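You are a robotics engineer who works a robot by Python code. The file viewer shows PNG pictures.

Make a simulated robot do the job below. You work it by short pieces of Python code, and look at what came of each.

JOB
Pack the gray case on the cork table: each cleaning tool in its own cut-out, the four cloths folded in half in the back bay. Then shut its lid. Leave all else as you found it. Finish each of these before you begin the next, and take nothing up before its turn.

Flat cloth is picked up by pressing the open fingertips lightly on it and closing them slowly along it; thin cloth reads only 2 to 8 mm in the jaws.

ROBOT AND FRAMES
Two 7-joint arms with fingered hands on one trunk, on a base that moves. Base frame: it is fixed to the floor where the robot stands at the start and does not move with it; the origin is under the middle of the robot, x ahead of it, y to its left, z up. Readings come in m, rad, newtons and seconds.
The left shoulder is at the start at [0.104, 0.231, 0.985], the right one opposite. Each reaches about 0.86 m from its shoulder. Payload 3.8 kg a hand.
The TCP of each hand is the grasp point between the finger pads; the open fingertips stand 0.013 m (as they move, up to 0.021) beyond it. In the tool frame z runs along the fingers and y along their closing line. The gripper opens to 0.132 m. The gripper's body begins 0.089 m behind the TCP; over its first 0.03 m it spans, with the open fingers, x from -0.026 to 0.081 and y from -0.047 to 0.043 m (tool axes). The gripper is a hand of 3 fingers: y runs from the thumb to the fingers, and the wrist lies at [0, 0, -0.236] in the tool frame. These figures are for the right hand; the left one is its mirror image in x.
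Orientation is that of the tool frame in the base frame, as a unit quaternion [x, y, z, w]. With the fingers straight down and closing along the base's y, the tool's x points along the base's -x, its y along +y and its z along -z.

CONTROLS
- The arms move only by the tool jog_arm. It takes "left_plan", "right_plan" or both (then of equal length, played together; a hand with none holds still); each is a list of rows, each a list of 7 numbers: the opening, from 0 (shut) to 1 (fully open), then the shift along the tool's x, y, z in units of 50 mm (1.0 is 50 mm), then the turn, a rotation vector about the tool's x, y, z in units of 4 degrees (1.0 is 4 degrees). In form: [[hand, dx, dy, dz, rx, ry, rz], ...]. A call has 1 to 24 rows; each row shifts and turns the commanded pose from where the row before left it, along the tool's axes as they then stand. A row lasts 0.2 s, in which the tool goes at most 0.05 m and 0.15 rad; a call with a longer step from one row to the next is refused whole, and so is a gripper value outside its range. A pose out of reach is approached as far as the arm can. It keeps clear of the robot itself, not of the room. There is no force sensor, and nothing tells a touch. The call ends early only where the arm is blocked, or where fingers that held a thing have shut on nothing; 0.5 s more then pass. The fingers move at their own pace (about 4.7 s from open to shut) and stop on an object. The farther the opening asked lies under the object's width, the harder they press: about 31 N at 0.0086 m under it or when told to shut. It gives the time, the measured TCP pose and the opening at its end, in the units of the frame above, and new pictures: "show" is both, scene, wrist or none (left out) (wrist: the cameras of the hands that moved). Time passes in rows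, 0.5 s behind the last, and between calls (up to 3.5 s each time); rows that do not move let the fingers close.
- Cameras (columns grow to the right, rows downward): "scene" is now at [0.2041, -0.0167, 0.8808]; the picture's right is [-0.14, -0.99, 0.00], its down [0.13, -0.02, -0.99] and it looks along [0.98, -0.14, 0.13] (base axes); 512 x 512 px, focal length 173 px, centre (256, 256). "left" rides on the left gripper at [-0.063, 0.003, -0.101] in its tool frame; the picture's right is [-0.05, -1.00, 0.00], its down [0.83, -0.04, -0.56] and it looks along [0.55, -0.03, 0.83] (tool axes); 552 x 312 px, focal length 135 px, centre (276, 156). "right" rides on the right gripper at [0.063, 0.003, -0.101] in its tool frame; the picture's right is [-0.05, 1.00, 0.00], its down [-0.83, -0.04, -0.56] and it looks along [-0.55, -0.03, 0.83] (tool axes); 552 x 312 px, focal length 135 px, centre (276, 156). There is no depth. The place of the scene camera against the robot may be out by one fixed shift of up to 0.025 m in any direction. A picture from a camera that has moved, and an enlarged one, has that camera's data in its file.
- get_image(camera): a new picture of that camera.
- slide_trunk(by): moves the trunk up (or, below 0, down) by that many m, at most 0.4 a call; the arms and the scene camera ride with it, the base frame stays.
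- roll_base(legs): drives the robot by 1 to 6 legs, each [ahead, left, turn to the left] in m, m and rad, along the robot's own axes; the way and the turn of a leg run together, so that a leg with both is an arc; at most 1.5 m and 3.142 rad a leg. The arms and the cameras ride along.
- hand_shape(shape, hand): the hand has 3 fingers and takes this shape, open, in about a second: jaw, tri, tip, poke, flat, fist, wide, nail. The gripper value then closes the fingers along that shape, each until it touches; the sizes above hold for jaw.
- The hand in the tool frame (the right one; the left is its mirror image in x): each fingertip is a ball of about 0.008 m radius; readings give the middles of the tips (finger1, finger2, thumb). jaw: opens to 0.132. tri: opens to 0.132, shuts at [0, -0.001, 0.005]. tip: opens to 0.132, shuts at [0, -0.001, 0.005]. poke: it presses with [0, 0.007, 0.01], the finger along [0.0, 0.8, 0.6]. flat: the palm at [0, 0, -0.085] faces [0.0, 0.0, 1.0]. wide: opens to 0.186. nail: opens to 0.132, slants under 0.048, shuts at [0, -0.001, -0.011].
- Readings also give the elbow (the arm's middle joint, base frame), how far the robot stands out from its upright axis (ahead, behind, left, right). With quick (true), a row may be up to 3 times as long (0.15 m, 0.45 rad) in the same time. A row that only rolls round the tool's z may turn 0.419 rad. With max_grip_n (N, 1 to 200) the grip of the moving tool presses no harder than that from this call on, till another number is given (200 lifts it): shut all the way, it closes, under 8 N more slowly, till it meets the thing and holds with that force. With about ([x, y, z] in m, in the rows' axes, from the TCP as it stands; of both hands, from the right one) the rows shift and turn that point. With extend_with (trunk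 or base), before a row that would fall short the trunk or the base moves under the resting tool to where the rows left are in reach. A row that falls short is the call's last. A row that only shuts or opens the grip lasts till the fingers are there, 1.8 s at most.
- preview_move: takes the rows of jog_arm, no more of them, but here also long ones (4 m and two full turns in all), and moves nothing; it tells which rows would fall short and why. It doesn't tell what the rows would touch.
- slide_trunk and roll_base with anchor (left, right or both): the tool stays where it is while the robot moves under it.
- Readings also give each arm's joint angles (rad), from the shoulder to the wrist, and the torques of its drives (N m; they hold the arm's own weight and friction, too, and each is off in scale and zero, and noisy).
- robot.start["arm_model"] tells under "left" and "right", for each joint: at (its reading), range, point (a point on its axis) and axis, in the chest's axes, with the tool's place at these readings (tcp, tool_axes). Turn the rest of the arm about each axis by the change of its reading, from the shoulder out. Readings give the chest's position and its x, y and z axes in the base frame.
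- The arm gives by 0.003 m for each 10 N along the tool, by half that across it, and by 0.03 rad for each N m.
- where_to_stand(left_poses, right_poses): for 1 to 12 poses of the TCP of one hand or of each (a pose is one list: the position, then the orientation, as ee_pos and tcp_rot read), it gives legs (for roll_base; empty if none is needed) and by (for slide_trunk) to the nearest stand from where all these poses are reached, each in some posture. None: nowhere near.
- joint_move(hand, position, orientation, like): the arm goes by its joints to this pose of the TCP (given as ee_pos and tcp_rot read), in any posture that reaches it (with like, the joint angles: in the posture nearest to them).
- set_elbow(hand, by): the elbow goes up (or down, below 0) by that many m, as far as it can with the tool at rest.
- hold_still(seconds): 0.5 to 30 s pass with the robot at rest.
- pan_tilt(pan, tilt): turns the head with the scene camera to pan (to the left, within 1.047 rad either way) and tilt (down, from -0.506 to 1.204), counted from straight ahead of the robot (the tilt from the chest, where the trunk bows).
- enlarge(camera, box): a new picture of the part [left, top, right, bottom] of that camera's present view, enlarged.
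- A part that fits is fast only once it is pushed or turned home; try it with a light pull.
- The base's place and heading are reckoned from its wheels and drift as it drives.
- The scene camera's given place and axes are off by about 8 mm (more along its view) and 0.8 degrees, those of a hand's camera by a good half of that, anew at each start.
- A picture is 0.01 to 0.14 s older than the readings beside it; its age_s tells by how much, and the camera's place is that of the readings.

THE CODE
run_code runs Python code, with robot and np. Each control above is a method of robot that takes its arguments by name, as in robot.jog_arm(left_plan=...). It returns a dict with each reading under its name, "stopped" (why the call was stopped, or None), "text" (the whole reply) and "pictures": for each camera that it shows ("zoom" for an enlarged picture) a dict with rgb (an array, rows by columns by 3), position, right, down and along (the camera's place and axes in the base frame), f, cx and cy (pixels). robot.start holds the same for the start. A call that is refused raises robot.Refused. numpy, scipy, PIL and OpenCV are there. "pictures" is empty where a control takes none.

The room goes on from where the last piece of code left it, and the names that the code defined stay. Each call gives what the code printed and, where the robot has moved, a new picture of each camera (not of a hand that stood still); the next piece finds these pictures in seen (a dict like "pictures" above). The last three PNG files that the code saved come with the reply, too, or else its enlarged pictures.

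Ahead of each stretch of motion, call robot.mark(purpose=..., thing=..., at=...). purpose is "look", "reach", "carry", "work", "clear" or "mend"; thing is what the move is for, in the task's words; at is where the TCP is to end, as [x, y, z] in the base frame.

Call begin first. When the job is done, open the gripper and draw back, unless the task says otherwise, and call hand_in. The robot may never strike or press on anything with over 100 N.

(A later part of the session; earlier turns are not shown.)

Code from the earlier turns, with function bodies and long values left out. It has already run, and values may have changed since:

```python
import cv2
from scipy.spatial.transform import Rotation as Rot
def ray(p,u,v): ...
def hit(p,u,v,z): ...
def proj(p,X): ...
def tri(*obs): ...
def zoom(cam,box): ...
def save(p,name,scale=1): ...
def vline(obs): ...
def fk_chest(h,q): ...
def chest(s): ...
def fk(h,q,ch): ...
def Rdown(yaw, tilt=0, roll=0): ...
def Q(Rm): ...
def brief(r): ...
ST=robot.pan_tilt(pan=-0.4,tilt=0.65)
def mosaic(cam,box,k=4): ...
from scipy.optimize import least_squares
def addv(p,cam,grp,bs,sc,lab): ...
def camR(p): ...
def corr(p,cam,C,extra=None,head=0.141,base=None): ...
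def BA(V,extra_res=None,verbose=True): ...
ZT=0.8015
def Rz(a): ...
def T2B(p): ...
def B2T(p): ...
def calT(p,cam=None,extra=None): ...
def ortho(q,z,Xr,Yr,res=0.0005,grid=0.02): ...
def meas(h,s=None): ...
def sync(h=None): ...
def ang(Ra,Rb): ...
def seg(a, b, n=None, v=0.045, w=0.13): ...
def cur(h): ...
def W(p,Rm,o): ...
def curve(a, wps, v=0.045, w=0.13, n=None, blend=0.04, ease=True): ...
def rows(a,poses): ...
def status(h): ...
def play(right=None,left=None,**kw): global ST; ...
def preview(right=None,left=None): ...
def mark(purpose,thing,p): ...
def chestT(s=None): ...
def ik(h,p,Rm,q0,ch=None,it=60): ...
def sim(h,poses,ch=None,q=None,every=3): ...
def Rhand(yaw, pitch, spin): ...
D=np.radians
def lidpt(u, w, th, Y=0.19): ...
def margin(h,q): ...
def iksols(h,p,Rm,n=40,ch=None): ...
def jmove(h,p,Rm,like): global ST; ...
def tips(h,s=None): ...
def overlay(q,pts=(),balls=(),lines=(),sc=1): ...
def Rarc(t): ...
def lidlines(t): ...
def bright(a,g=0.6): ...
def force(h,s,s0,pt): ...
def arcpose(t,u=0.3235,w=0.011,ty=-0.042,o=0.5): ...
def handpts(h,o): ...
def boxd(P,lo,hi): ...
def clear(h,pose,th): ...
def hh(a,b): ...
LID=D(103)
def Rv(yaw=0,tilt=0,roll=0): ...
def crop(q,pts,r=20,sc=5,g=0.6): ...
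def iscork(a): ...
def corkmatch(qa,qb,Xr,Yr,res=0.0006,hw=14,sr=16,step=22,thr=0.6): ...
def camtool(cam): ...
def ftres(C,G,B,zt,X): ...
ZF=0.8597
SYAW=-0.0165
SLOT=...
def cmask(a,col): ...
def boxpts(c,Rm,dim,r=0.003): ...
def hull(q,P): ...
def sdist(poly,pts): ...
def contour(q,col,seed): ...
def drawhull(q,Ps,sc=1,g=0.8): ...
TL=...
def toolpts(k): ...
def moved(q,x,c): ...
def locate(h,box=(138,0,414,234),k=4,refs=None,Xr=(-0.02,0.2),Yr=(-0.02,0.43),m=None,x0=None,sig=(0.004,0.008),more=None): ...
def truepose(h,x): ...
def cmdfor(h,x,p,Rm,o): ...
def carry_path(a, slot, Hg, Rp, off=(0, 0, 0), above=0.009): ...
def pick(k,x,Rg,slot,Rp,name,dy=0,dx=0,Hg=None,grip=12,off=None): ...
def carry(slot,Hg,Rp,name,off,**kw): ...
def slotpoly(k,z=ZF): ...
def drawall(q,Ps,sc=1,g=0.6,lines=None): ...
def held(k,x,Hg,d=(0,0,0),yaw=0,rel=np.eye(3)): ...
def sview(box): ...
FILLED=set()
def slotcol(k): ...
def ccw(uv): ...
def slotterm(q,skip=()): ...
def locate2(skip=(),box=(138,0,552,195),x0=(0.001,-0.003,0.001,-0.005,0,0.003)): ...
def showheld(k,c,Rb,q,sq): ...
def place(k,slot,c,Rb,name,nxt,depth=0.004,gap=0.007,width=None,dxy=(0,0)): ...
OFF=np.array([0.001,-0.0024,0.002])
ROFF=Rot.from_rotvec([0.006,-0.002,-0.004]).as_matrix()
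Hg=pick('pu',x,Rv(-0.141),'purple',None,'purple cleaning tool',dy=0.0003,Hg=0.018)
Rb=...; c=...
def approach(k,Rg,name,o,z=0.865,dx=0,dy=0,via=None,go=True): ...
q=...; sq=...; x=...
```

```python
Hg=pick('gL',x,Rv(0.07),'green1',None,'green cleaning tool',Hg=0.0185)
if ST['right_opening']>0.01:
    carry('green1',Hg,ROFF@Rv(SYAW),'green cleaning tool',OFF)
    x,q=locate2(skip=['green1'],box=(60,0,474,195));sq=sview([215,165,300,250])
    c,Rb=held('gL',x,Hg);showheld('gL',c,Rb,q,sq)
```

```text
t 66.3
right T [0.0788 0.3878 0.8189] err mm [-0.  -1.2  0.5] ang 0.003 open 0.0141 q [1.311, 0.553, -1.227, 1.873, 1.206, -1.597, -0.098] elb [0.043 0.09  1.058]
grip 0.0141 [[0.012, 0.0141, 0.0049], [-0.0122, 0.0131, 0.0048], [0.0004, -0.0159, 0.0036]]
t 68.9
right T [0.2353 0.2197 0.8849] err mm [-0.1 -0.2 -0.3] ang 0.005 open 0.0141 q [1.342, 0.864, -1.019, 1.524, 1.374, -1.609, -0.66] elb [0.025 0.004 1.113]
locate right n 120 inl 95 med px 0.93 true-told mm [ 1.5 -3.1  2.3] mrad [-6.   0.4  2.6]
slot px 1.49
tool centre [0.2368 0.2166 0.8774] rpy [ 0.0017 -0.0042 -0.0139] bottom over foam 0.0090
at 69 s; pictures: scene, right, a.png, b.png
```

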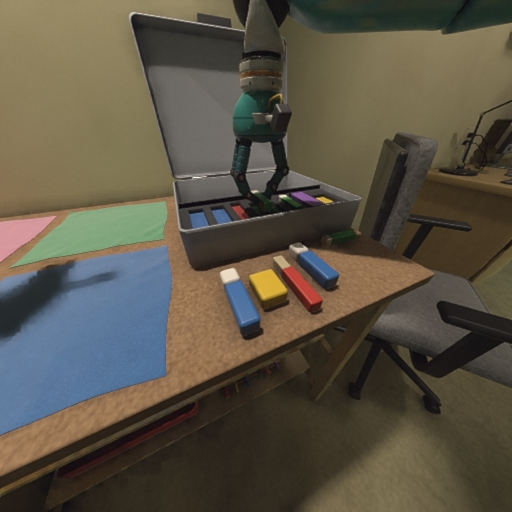

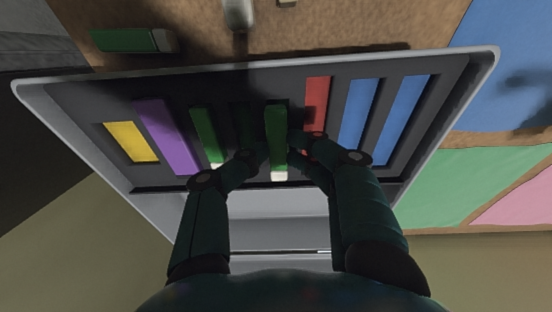

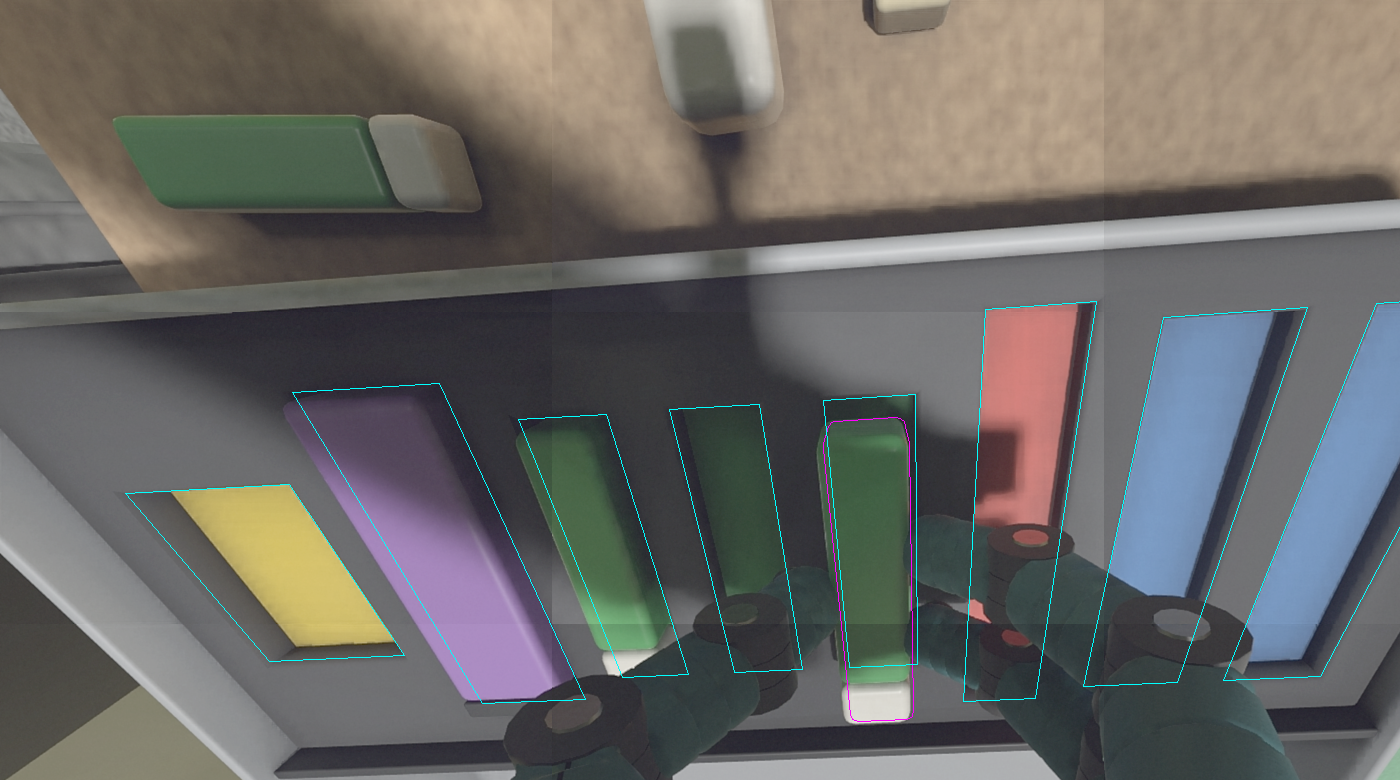

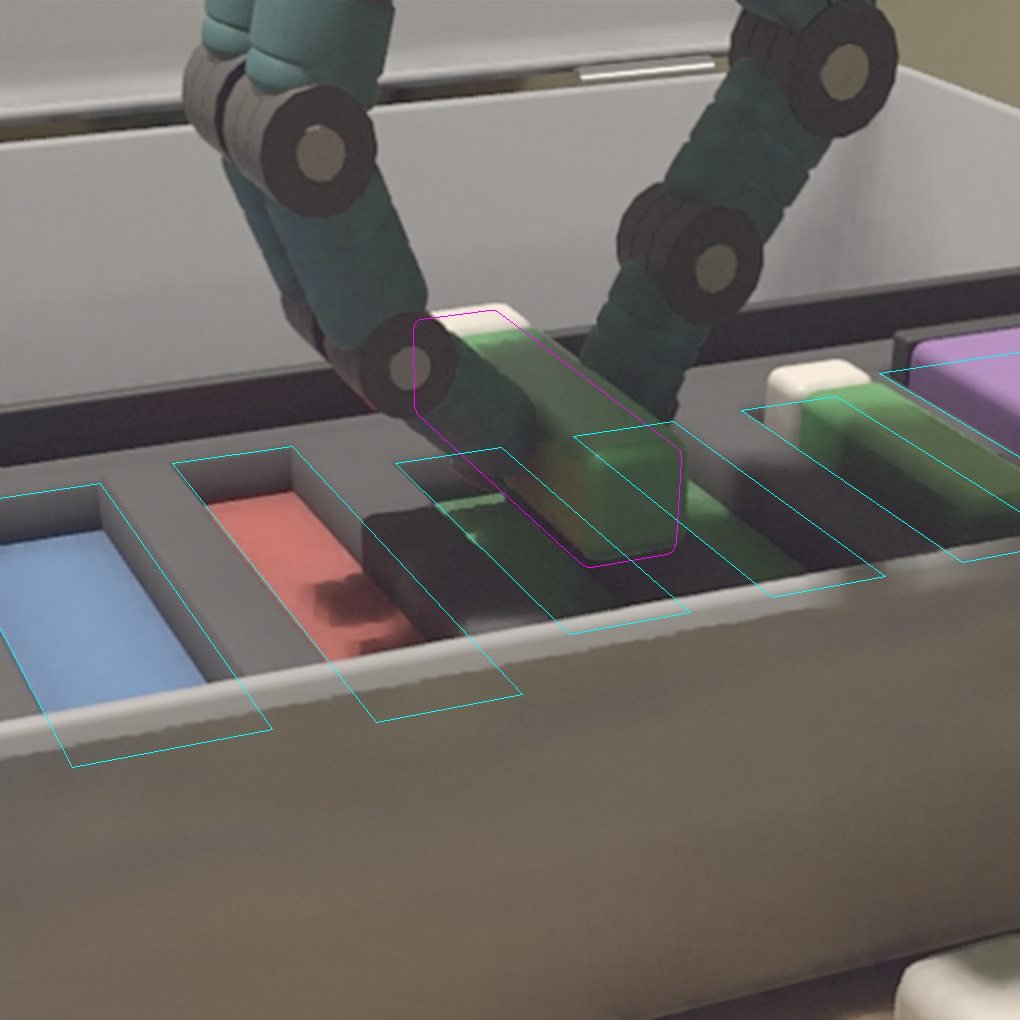

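```python
place('gL','green1',c+[0,-0.0008,0.001],Rb,'green cleaning tool',None,depth=0.0045,gap=0.007)
if approach('bR',Rv(0.033),'blue cleaning tool',0.25,z=0.87):
    x,q=locate('right');sq=sview([180,165,350,250])
    save(drawhull(q,[toolpts(k) for k in TL if k not in('gR','pu','gL')]),'a.png');save(drawall(sq,[],1.5),'b.png')
```

```text
shift mm [ -0.4   1.7 -14.5] turn [-0.0017  0.0043 -0.0026]
t 70.2
right T [0.235  0.221  0.8714] err mm [-0.  -0.6  0.7] ang 0.002 open 0.0141 q [1.326, 0.848, -1.03, 1.508, 1.358, -1.595, -0.66] elb [0.026 0.007 1.107]
t 72.1
right T [0.2346 0.221  0.9015] err mm [-0.4 -0.6  0.8] ang 0.002 open 0.0243 q [1.379, 0.874, -1.028, 1.527, 1.408, -1.632, -0.646] elb [0.029 0.005 1.124]
clear 0.025 hands 0.215
every row is in reach
t 73.6
right T [0.0913 0.1887 0.8683] err mm [-0.4 -0.5  0.3] ang 0.003 open 0.0333 q [1.121, 1.152, -0.983, 2.143, 1.363, -1.56, -0.405] elb [-0.045 -0.08   1.111]
locate right n 256 inl 226 med px 0.62 true-told mm [ 1.6 -2.5  1.5] mrad [-7.3 -2.1  4.7]
at 74 s; pictures: scene, right, a.png, b.png
```

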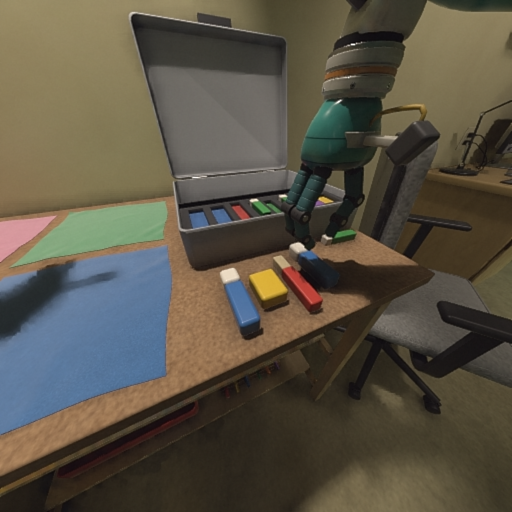

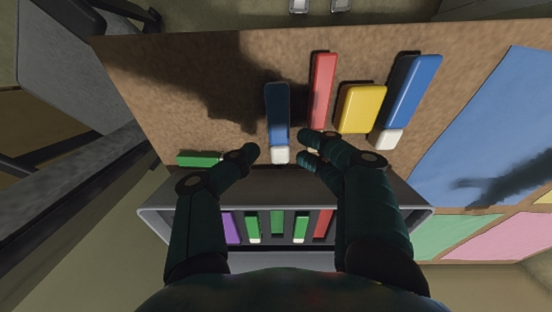

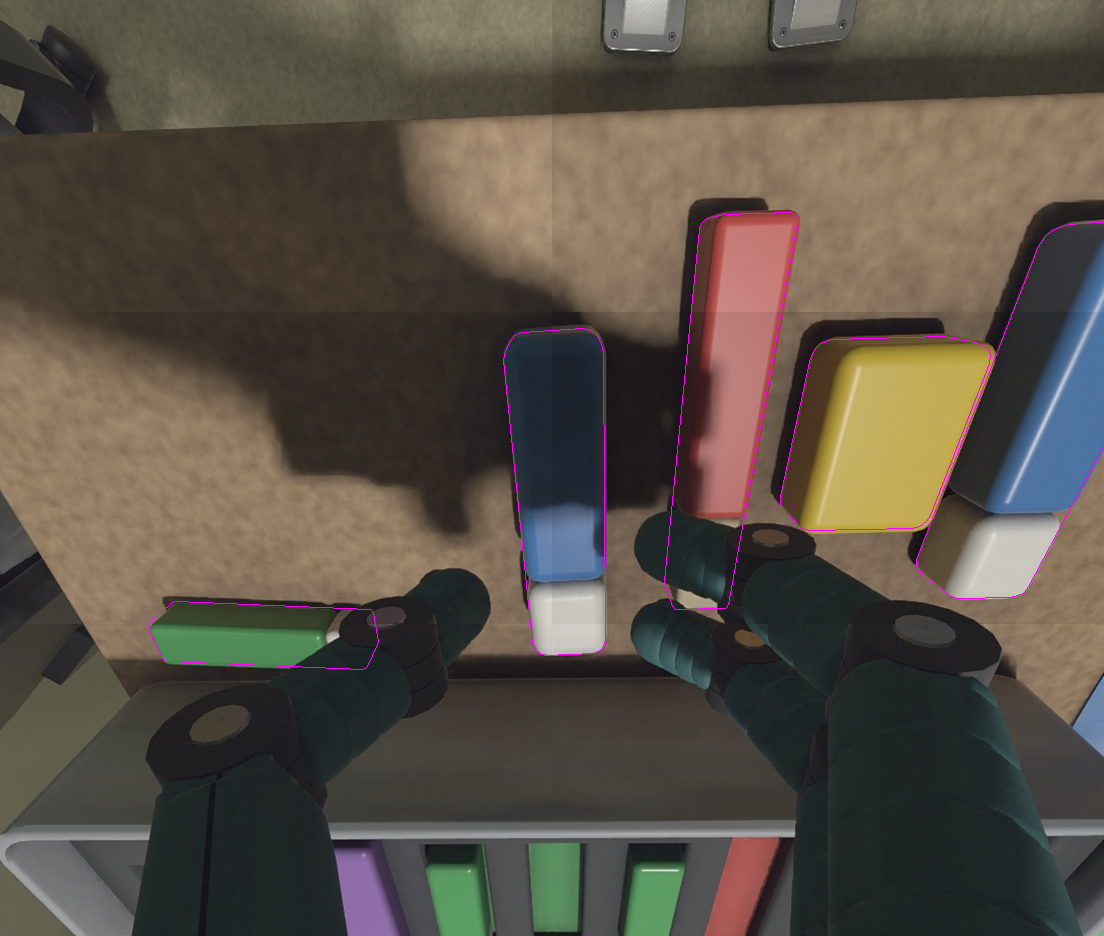

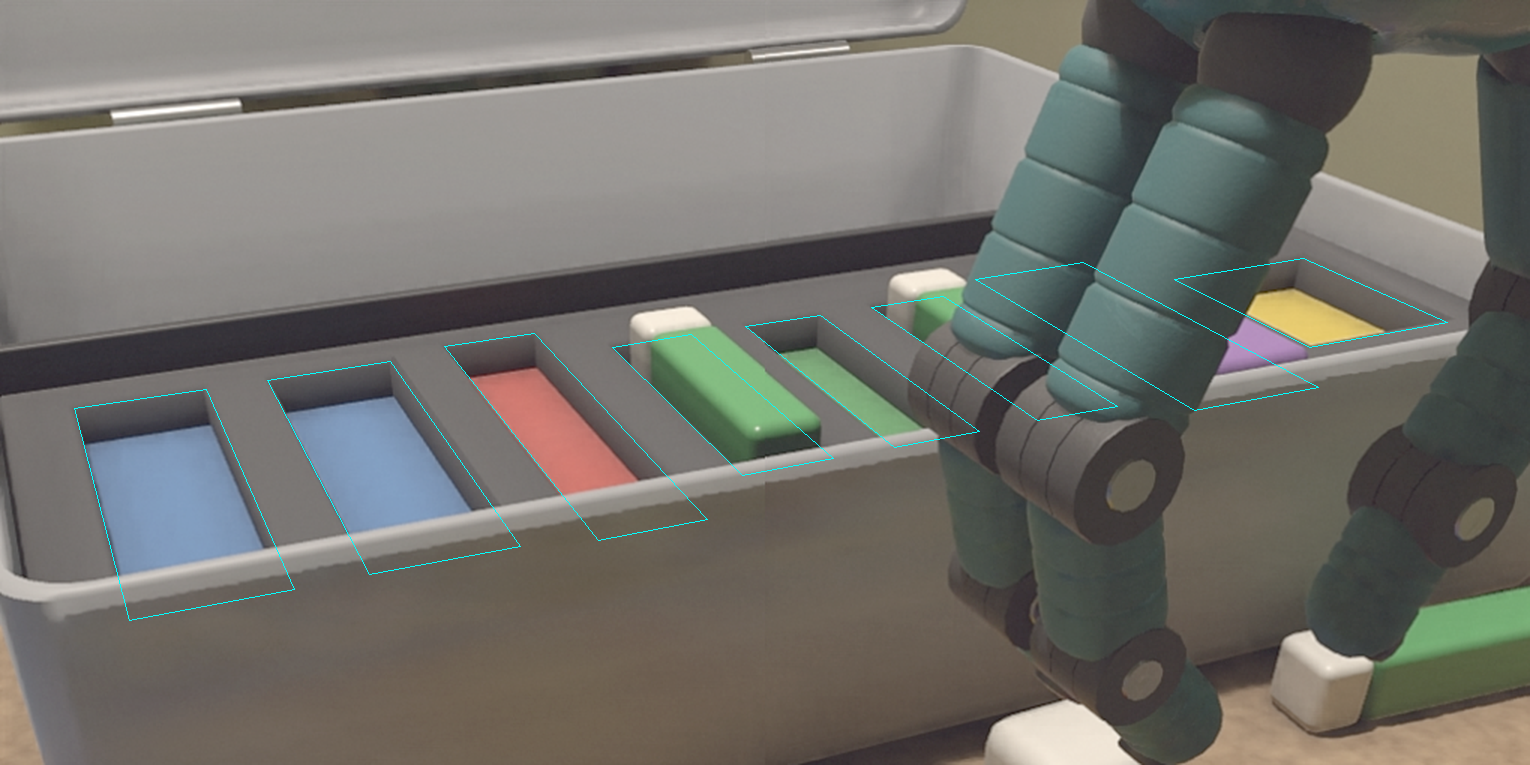

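```python
Hg=pick('bR',x,Rv(0.033),'blue1',None,'blue cleaning tool',Hg=0.024,dy=0.0005)
if ST['right_opening']>0.015:
    carry('blue1',Hg,ROFF@Rv(SYAW),'blue cleaning tool',OFF+[0.001,-0.001,0])
    x,q=locate2(skip=['blue1'],box=(30,0,444,195));sq=sview([160,165,245,250])
    c,Rb=held('bR',x,Hg);showheld('bR',c,Rb,q,sq)
```

```text
t 76.2
right T [0.0918 0.1895 0.8239] err mm [ 0.3 -0.8  0.2] ang 0.003 open 0.0224 q [1.068, 1.114, -1.052, 2.096, 1.264, -1.489, -0.419] elb [-0.047 -0.076  1.091]
grip 0.0224 [[0.0123, 0.0178, 0.0049], [-0.0123, 0.0181, 0.0048], [-0.0005, -0.0194, 0.004]]
t 78.7
right T [0.2365 0.3428 0.8908] err mm [ 0.2 -0.   0.1] ang 0.005 open 0.0221 q [1.482, 0.581, -1.096, 1.368, 1.354, -1.625, -0.504] elb [0.062 0.098 1.116]
locate right n 140 inl 108 med px 0.95 true-told mm [ 2.4 -4.   1.9] mrad [-4.3 -1.5  1.4]
slot px 1.28
tool centre [0.239  0.3387 0.8809] rpy [-0.0004 -0.0038 -0.0151] bottom over foam 0.0090
at 79 s; pictures: scene, right, a.png, b.png
```

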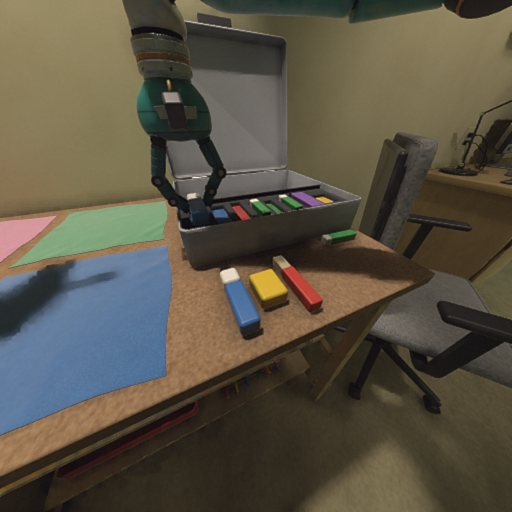

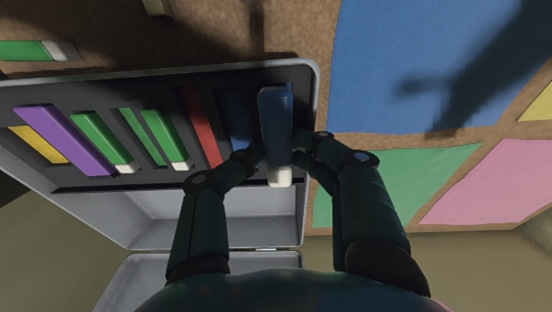

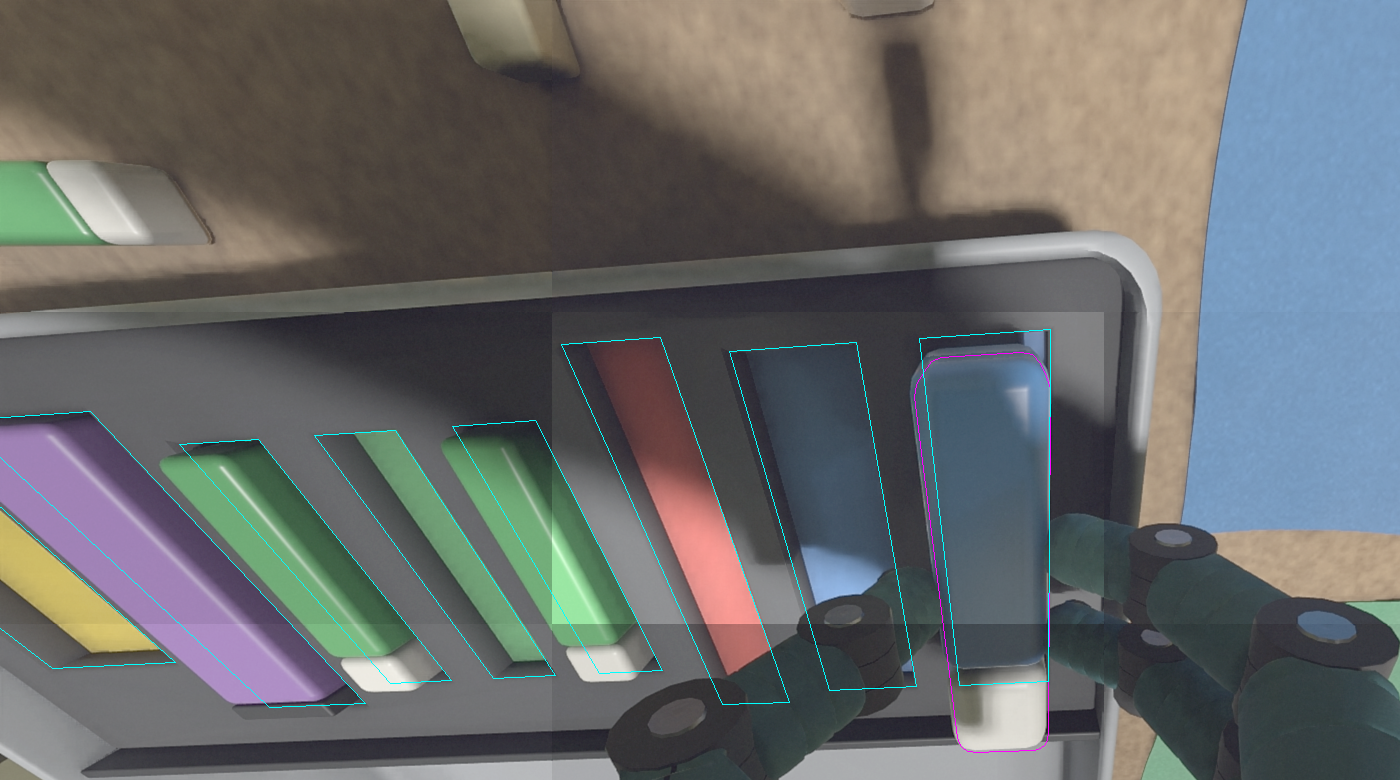

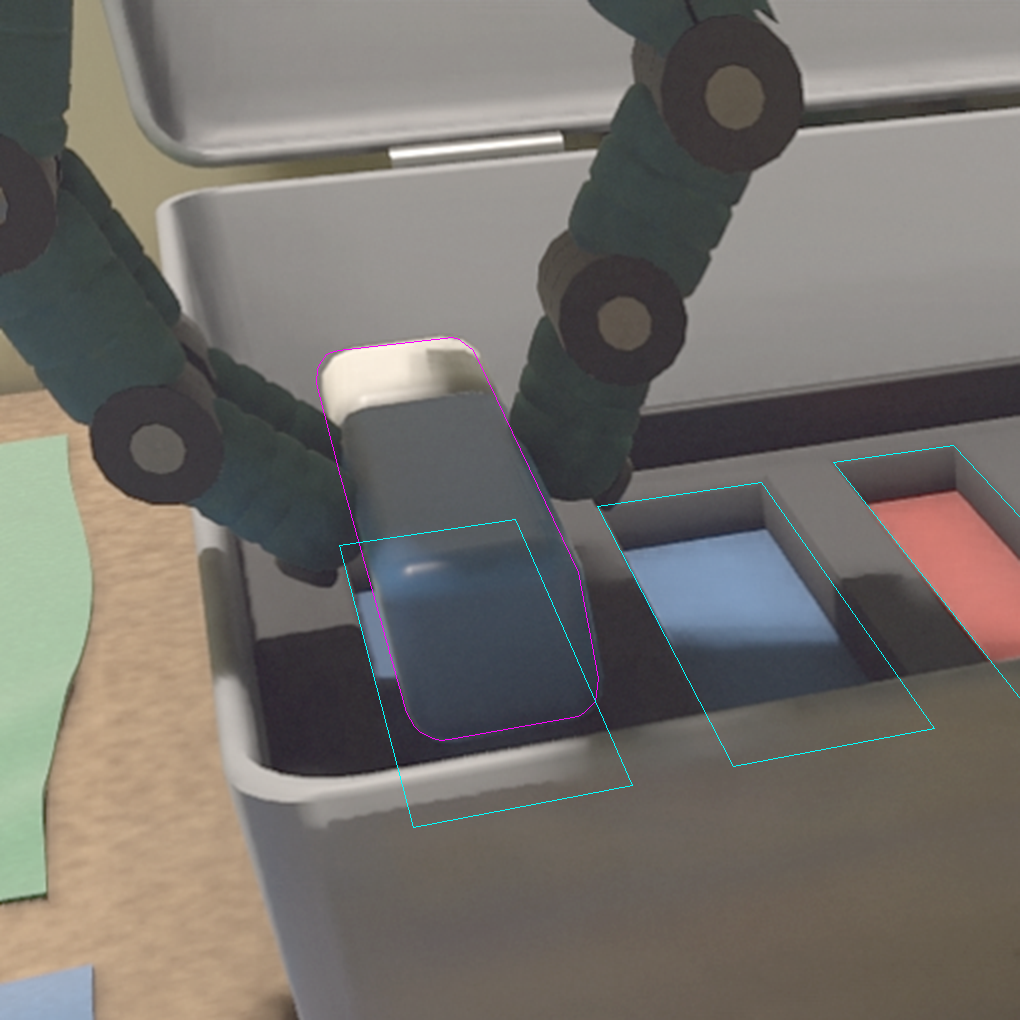

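```python
place('bR','blue1',c+[-0.0007,-0.0005,0],Rb,'blue cleaning tool',None,depth=0.001,gap=0.005,dxy=(0,-0.0004))
RgH=Rv(1.4944-np.pi/2,D(11))
a=cur('right');o=0.088/0.132
via=[W([0.215,0.29,0.945],a[1],o),W([0.125,0.10,0.93],ROFF@RgH,o)]
if approach('gH',RgH,'green cleaning tool',o,z=0.865,dx=-0.006,via=via):
    x,q=locate('right');sq=sview([180,165,350,250])
    save(drawhull(q,[toolpts(k) for k in ('gH','re','ye')]),'a.png');save(drawall(sq,[],1.5),'b.png');print(ST['right_fingertips'])
```

```text
shift mm [  0.    0.8 -10. ] turn [ 0.0005  0.0038 -0.0014]
t 80.0
right T [0.2361 0.3429 0.8817] err mm [-0.3 -0.6  1. ] ang 0.007 open 0.0221 q [1.47, 0.574, -1.101, 1.365, 1.344, -1.613, -0.506] elb [0.061 0.099 1.111]
t 81.9
right T [0.2361 0.3429 0.9116] err mm [-0.3 -0.6  0.9] ang 0.004 open 0.0298 q [1.506, 0.59, -1.072, 1.377, 1.377, -1.662, -0.499] elb [0.064 0.098 1.126]
clear 0.01 hands 0.109
every row is in reach
t 84.3
right T [0.1335 0.0785 0.8635] err mm [ 0.5 -0.9  0.5] ang 0.005 open 0.0851 q [0.955, 1.431, -0.92, 2.103, 1.262, -1.293, -0.559] elb [-0.116 -0.13   1.15 ]
locate right n 72 inl 61 med px 0.73 true-told mm [ 1.3 -2.2  2. ] mrad [-4.7  2.3  5.6]
[[0.0122, 0.0516, 0.0054], [-0.0111, 0.0507, 0.0061], [-0.0005, -0.0533, 0.0042]]
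at 84 s; pictures: scene, right, a.png, b.png
```

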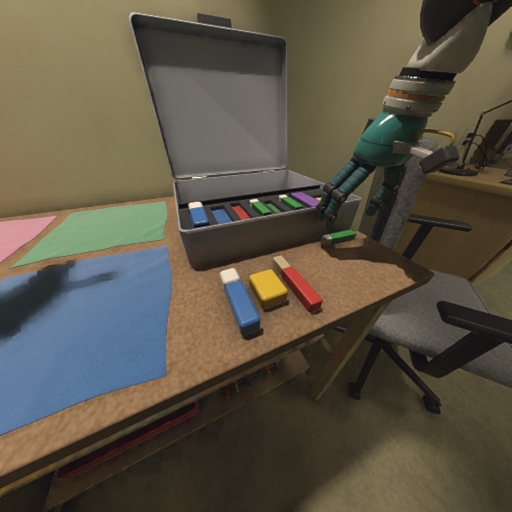

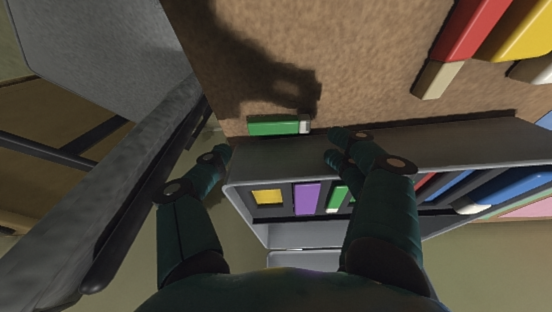

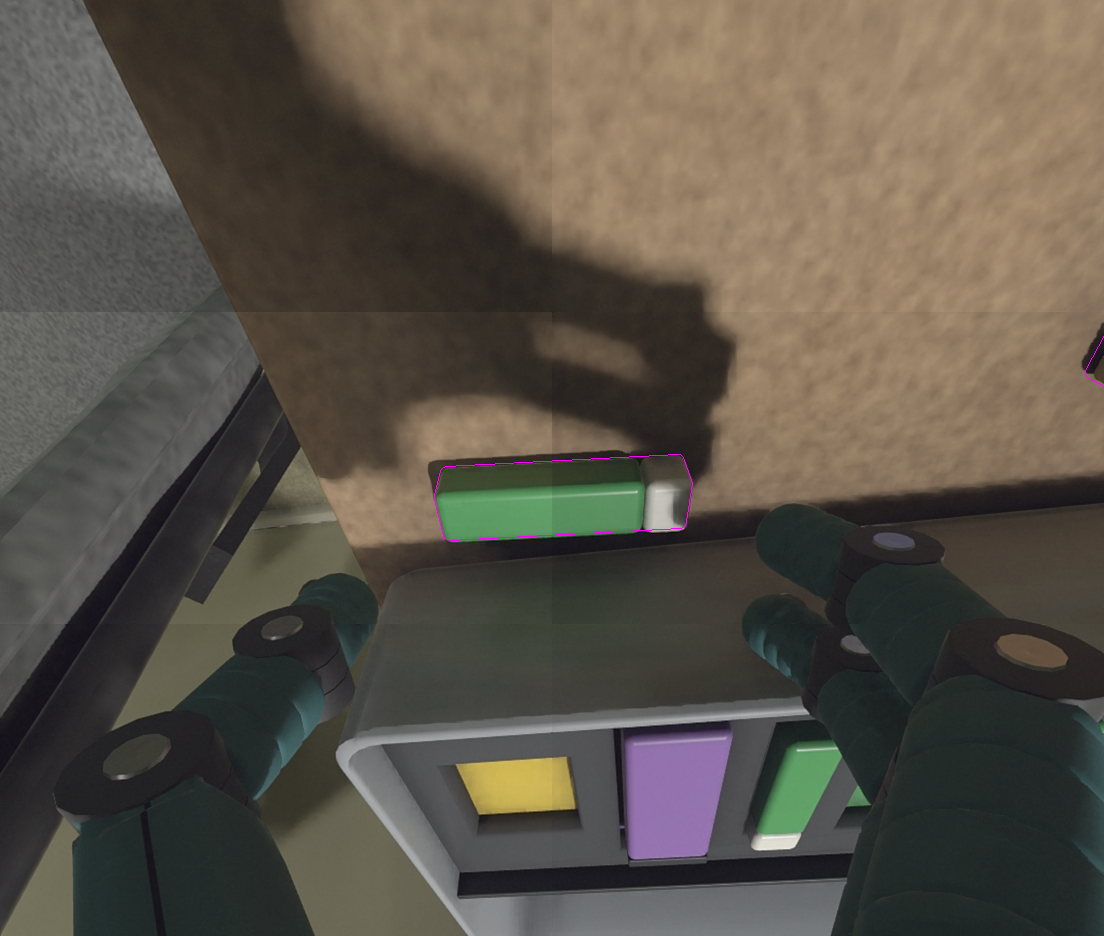

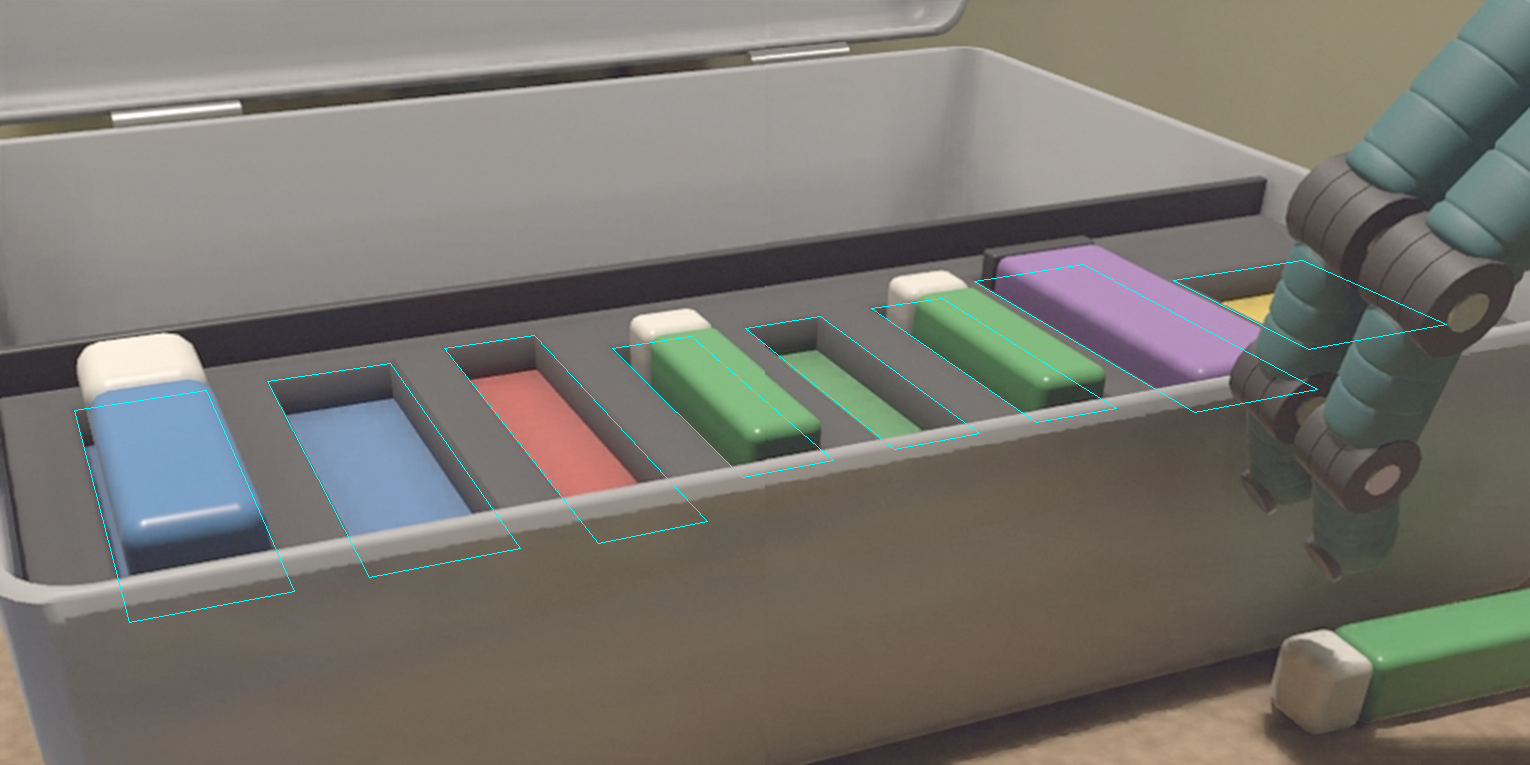

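```python
Hg=pick('gH',x,RgH,'green2',None,'green cleaning tool',Hg=0.017,dx=-0.0007,dy=0.0003,grip=9)
x,q=locate('right',box=(138,60,414,234));sq=sview([290,190,375,275])
save(drawhull(q,[toolpts('gH')],1.3,0.6),'a.png');save(drawhull(sq,[toolpts('gH')],2,0.6),'b.png')
```

```text
t 87.2
right T [0.1379 0.0793 0.8164] err mm [ 0.3 -1.1  0.4] ang 0.004 open 0.065 q [0.899, 1.354, -0.965, 2.037, 1.155, -1.239, -0.548] elb [-0.11  -0.124  1.122]
grip 0.065 [[0.0112, 0.0339, 0.0054], [-0.0117, 0.0442, 0.0054], [0.0001, -0.0438, 0.0037]]
locate right n 40 inl 37 med px 0.76 true-told mm [ 1.3 -1.9  2.6] mrad [-5.6 -1.3  7.9]
at 87 s; pictures: scene, right, a.png, b.png
```

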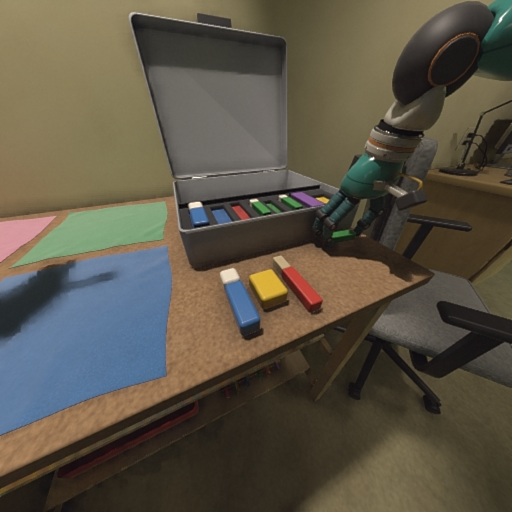

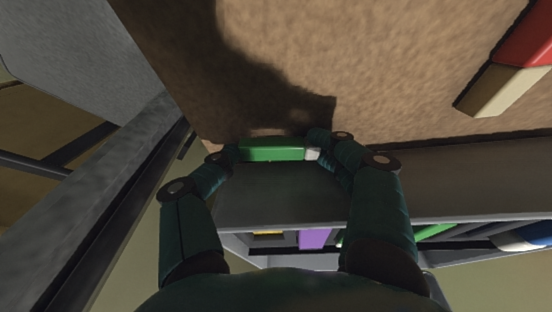

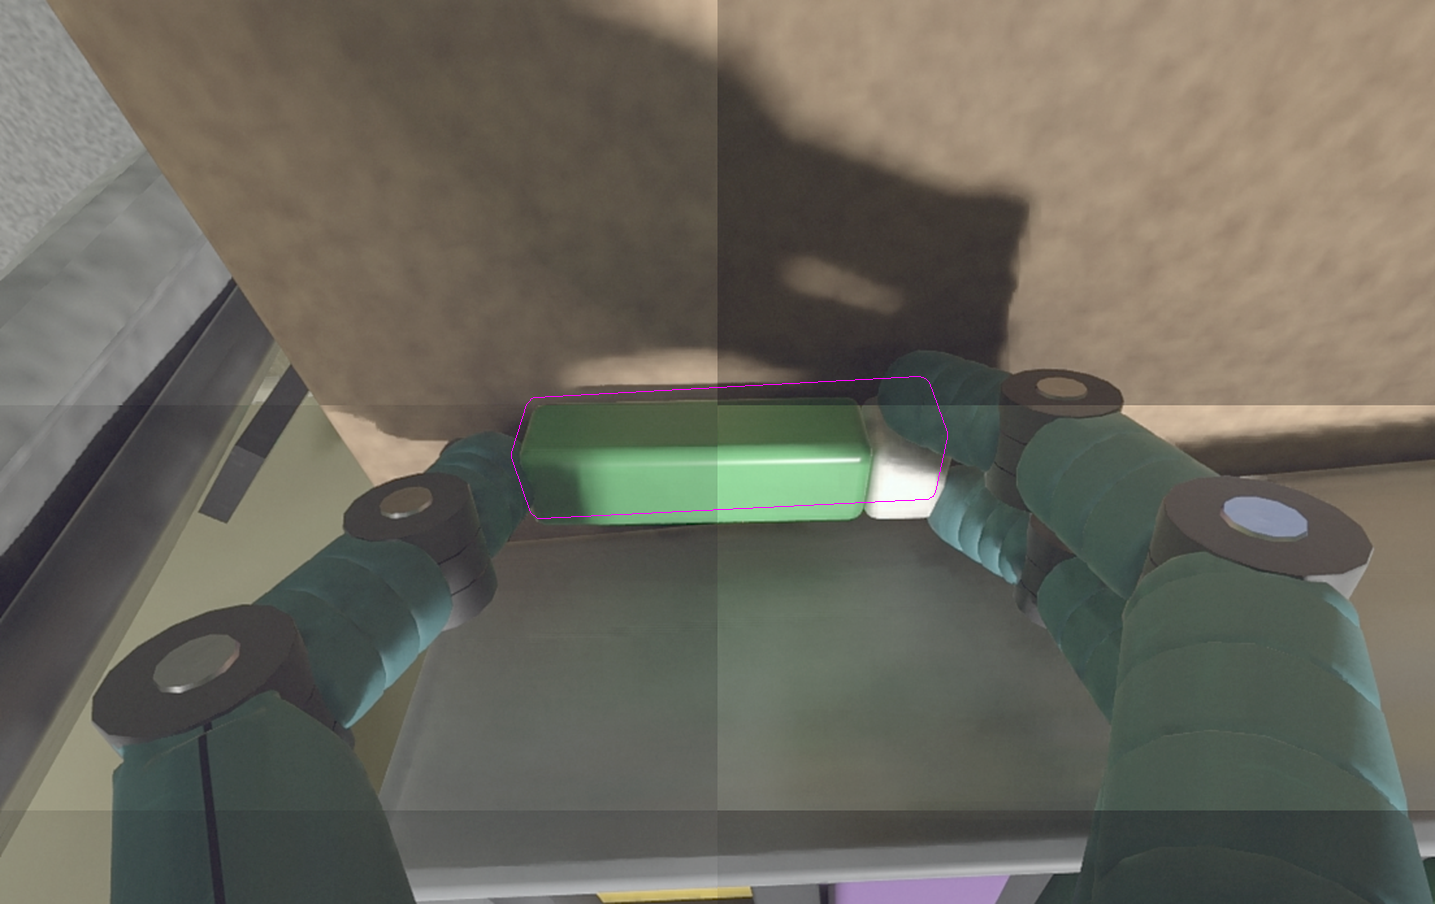

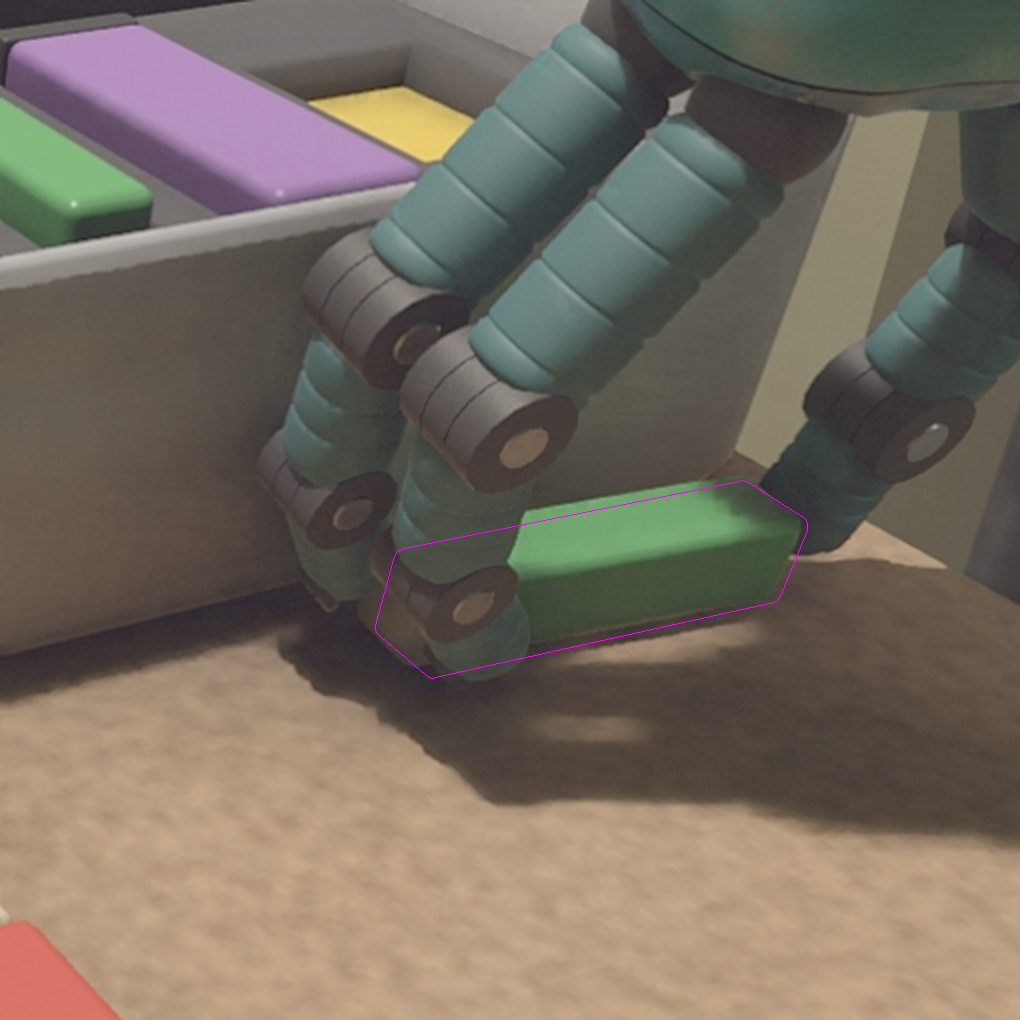

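```python
def fitbody(qs,col,c0,R0,dim,back,r=0.002,sig=(0.004,0.06)):
    # coloured body of size dim whose middle lies 'back' along the tool's x from the tool's centre
    cs=[]
    for q in qs:
        m=cv2.morphologyEx((cmask(q['rgb'],col)&~fingermask(q['rgb'],col)).astype(np.uint8),cv2.MORPH_OPEN,np.ones((3,3),np.uint8))
        k,_=cv2.findContours(m,cv2.RETR_EXTERNAL,cv2.CHAIN_APPROX_NONE);k=np.vstack([a[:,0] for a in k]).astype(float)[::3]+0.5
        d=sdist(hull(q,boxpts(c0+R0@[back,0,0],R0,dim,r)),k);cs.append(k[np.abs(d)<20])
    def pose(v): return c0+v[:3],Rot.from_rotvec(v[3:]).as_matrix()@R0
    def f(v):
        c,Rb=pose(v);P=boxpts(c+Rb@[back,0,0],Rb,dim,r)
        return np.concatenate([(sdist(hull(q,P),k)+0.8)/2 for q,k in zip(qs,cs)]+[v[:3]/sig[0],v[3:]/sig[1]])
    s=least_squares(f,np.zeros(6),loss='cauchy',x_scale=[.001]*3+[.02]*3);print('fit',s.x,np.median(np.abs(s.fun))*2);return pose(s.x)
def fingermask(a,col):
    h=cv2.cvtColor(np.ascontiguousarray(a),cv2.COLOR_RGB2HSV).astype(int)
    return (h[...,0]*2>145) if col=='green' else np.zeros(a.shape[:2],bool)
c,Rb=fitbody([q,sq],'green',np.array([0.1428,0.078,ZT+0.00875]),Rz(1.44),(0.0615,0.017,0.0175),-0.00675)
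print(c,Rot.from_matrix(Rb).as_euler('xyz'))
P=boxpts(c,Rb,TL['gH'][3:6],0.002);save(drawhull(q,[P],1.3,0.6)[200:700],'a.png');save(drawhull(sq,[P],2,0.6)[350:800],'b.png')
pt,Rt=truepose('right',x);REL=(Rt.T@(c-pt),Rt.T@Rb)
```

```text
fit [-0.0011  0.0002  0.0024  0.0384  0.0073  0.0351] 1.0664117734444607
[0.1417 0.0782 0.8126] [ 0.0116 -0.0373  1.4749]
at 87 s; pictures: a.png, b.png
```

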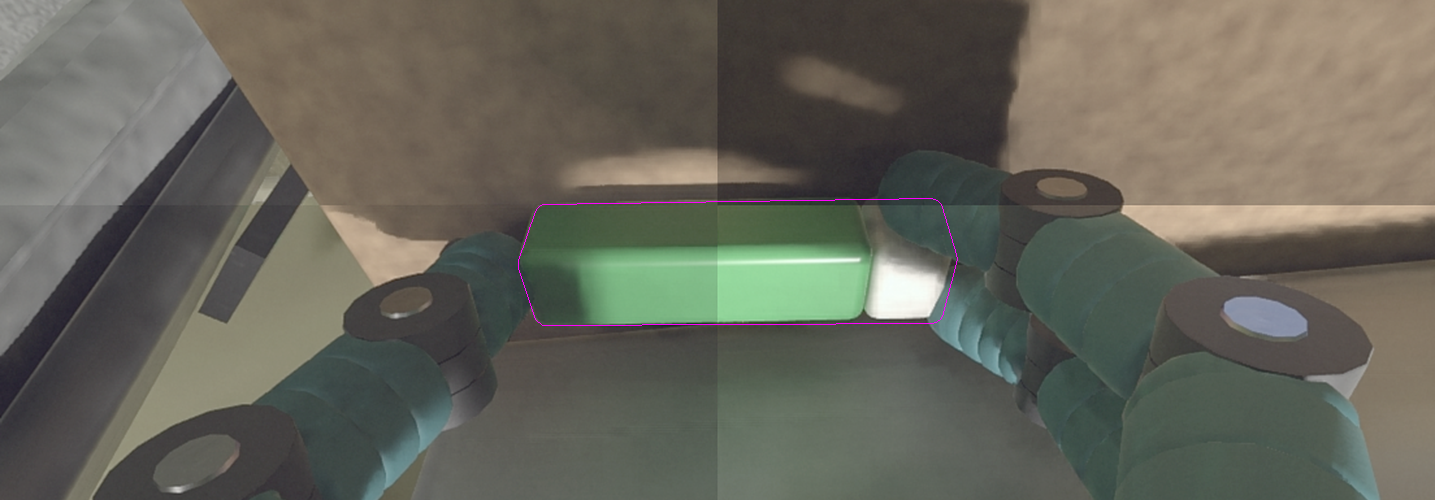

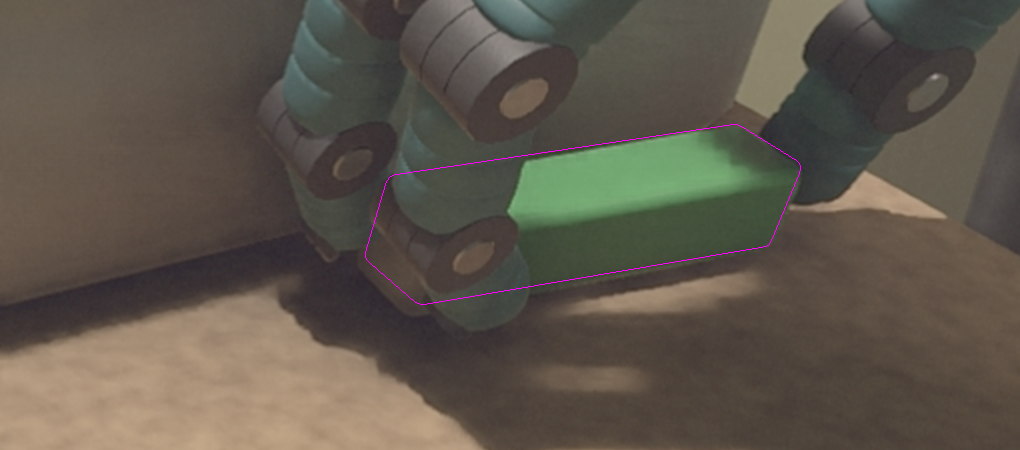

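```python
c,Rb=fitbody([q,sq],'green',np.array([0.1428,0.078,ZT+0.009]),Rz(1.45),(0.0615,0.0165,0.0165),-0.00675,sig=(np.array([0.004,0.004,0.00005]),np.array([0.0005,0.0005,0.06])))
print(c,Rot.from_matrix(Rb).as_euler('xyz'))
REL=(Rt.T@(c-pt),Rt.T@Rb)
def handfor(cb,Rb,REL): Rh_=Rb@REL[1].T;return np.array(cb)-Rh_@REL[0],Rh_
s=SLOT['green2'];ph,Rp=handfor([s[0],s[1],ZF+0.012+0.00875],Rz(SYAW),REL)
a=cur('right');e=W(ph-OFF,ROFF@Rp,0.0);Rmid=a[1]@Rot.from_rotvec(Rot.from_matrix(a[1].T@e[1]).as_rotvec()*0.1).as_matrix()
pr=curve(a,[W(a[0]+[-0.008,0,0.03],a[1],0.0),W(a[0]+[-0.012,0.005,0.105],a[1],0.0),W([e[0][0],e[0][1],0.93],e[1],0.0),e],blend=0.03,v=0.035)
print(len(pr),[clear('right',(x_[0],x_[1],0.55),LID)[0] for x_ in pr]);sim('right',pr,every=5);r=preview(right=pr)
if 'every row' in r['text']:
    mark('carry','green cleaning tool',e[0]);play(right=pr);print(ST['right_fingertips'])
    x,q=locate2(skip=['green2'],box=(69,0,483,234));sq=sview([225,160,310,245])
    pt,Rt=truepose('right',x);c,Rb=pt+Rt@REL[0],Rt@REL[1];showheld('gH',c,Rb,q,sq)
```

```text
fit [-0.0015  0.0004  0.0026  0.0001 -0.     -0.0141] 2.3840211332267023
[0.1413 0.0784 0.8131] [ 0.     -0.0001  1.4359]
17 [0.01, 0.015, 0.023, 0.039, 0.036, 0.034, 0.033, 0.033, 0.034, 0.035, 0.036, 0.036, 0.037, 0.038, 0.038, 0.01, -0.007]
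0 [0.133 0.08  0.832] e 0.0000 [ 0.91  1.38 -0.95  2.08  1.18 -1.25 -0.53] elb [-0.11 -0.13  1.13] wr [0.09 0.08 1.06]
5 [0.148 0.107 0.923] e 0.0000 [ 1.16  1.36 -0.92  2.1   1.34 -1.51 -0.17] elb [-0.08 -0.11  1.16] wr [0.11 0.12 1.15]
10 [0.194 0.149 0.927] e 0.0000 [ 1.4   1.12 -1.11  1.86  1.36 -1.64  0.46] elb [-0.01 -0.05  1.16] wr [0.17 0.19 1.16]
15 [0.234 0.186 0.901] e 0.0000 [ 1.55  0.92 -1.31  1.54  1.44 -1.6   0.91] elb [0.03 0.01 1.17] wr [0.23 0.23 1.13]
16 [0.234 0.186 0.884] e 0.0000 [ 1.54  0.91 -1.35  1.53  1.43 -1.56  0.92] elb [0.04 0.01 1.16] wr [0.23 0.23 1.12]
every row is in reach
right fingertips at the last pose, as now bent (base frame): [[0.857, -0.223, 0.877], [0.872, -0.244, 0.882], [0.783, -0.249, 0.881]]
t 91.1
right T [0.234  0.1857 0.8844] err mm [ 0.4 -0.2  0.1] ang 0.003 open 0.0653 q [1.403, 0.867, -1.127, 1.527, 1.304, -1.696, 0.883] elb [0.031 0.009 1.127]
[[0.0112, 0.0339, 0.0054], [-0.0117, 0.0442, 0.0054], [0.0001, -0.0438, 0.0037]]
locate right n 260 inl 222 med px 0.58 true-told mm [ 1.2 -2.9  2.4] mrad [-8.3 -7.   4. ]
slot px 1.35
tool centre [0.2365 0.1807 0.8809] rpy [-0.0032 -0.0071 -0.0147] bottom over foam 0.0125
at 91 s; pictures: scene, right, a.png, b.png
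```

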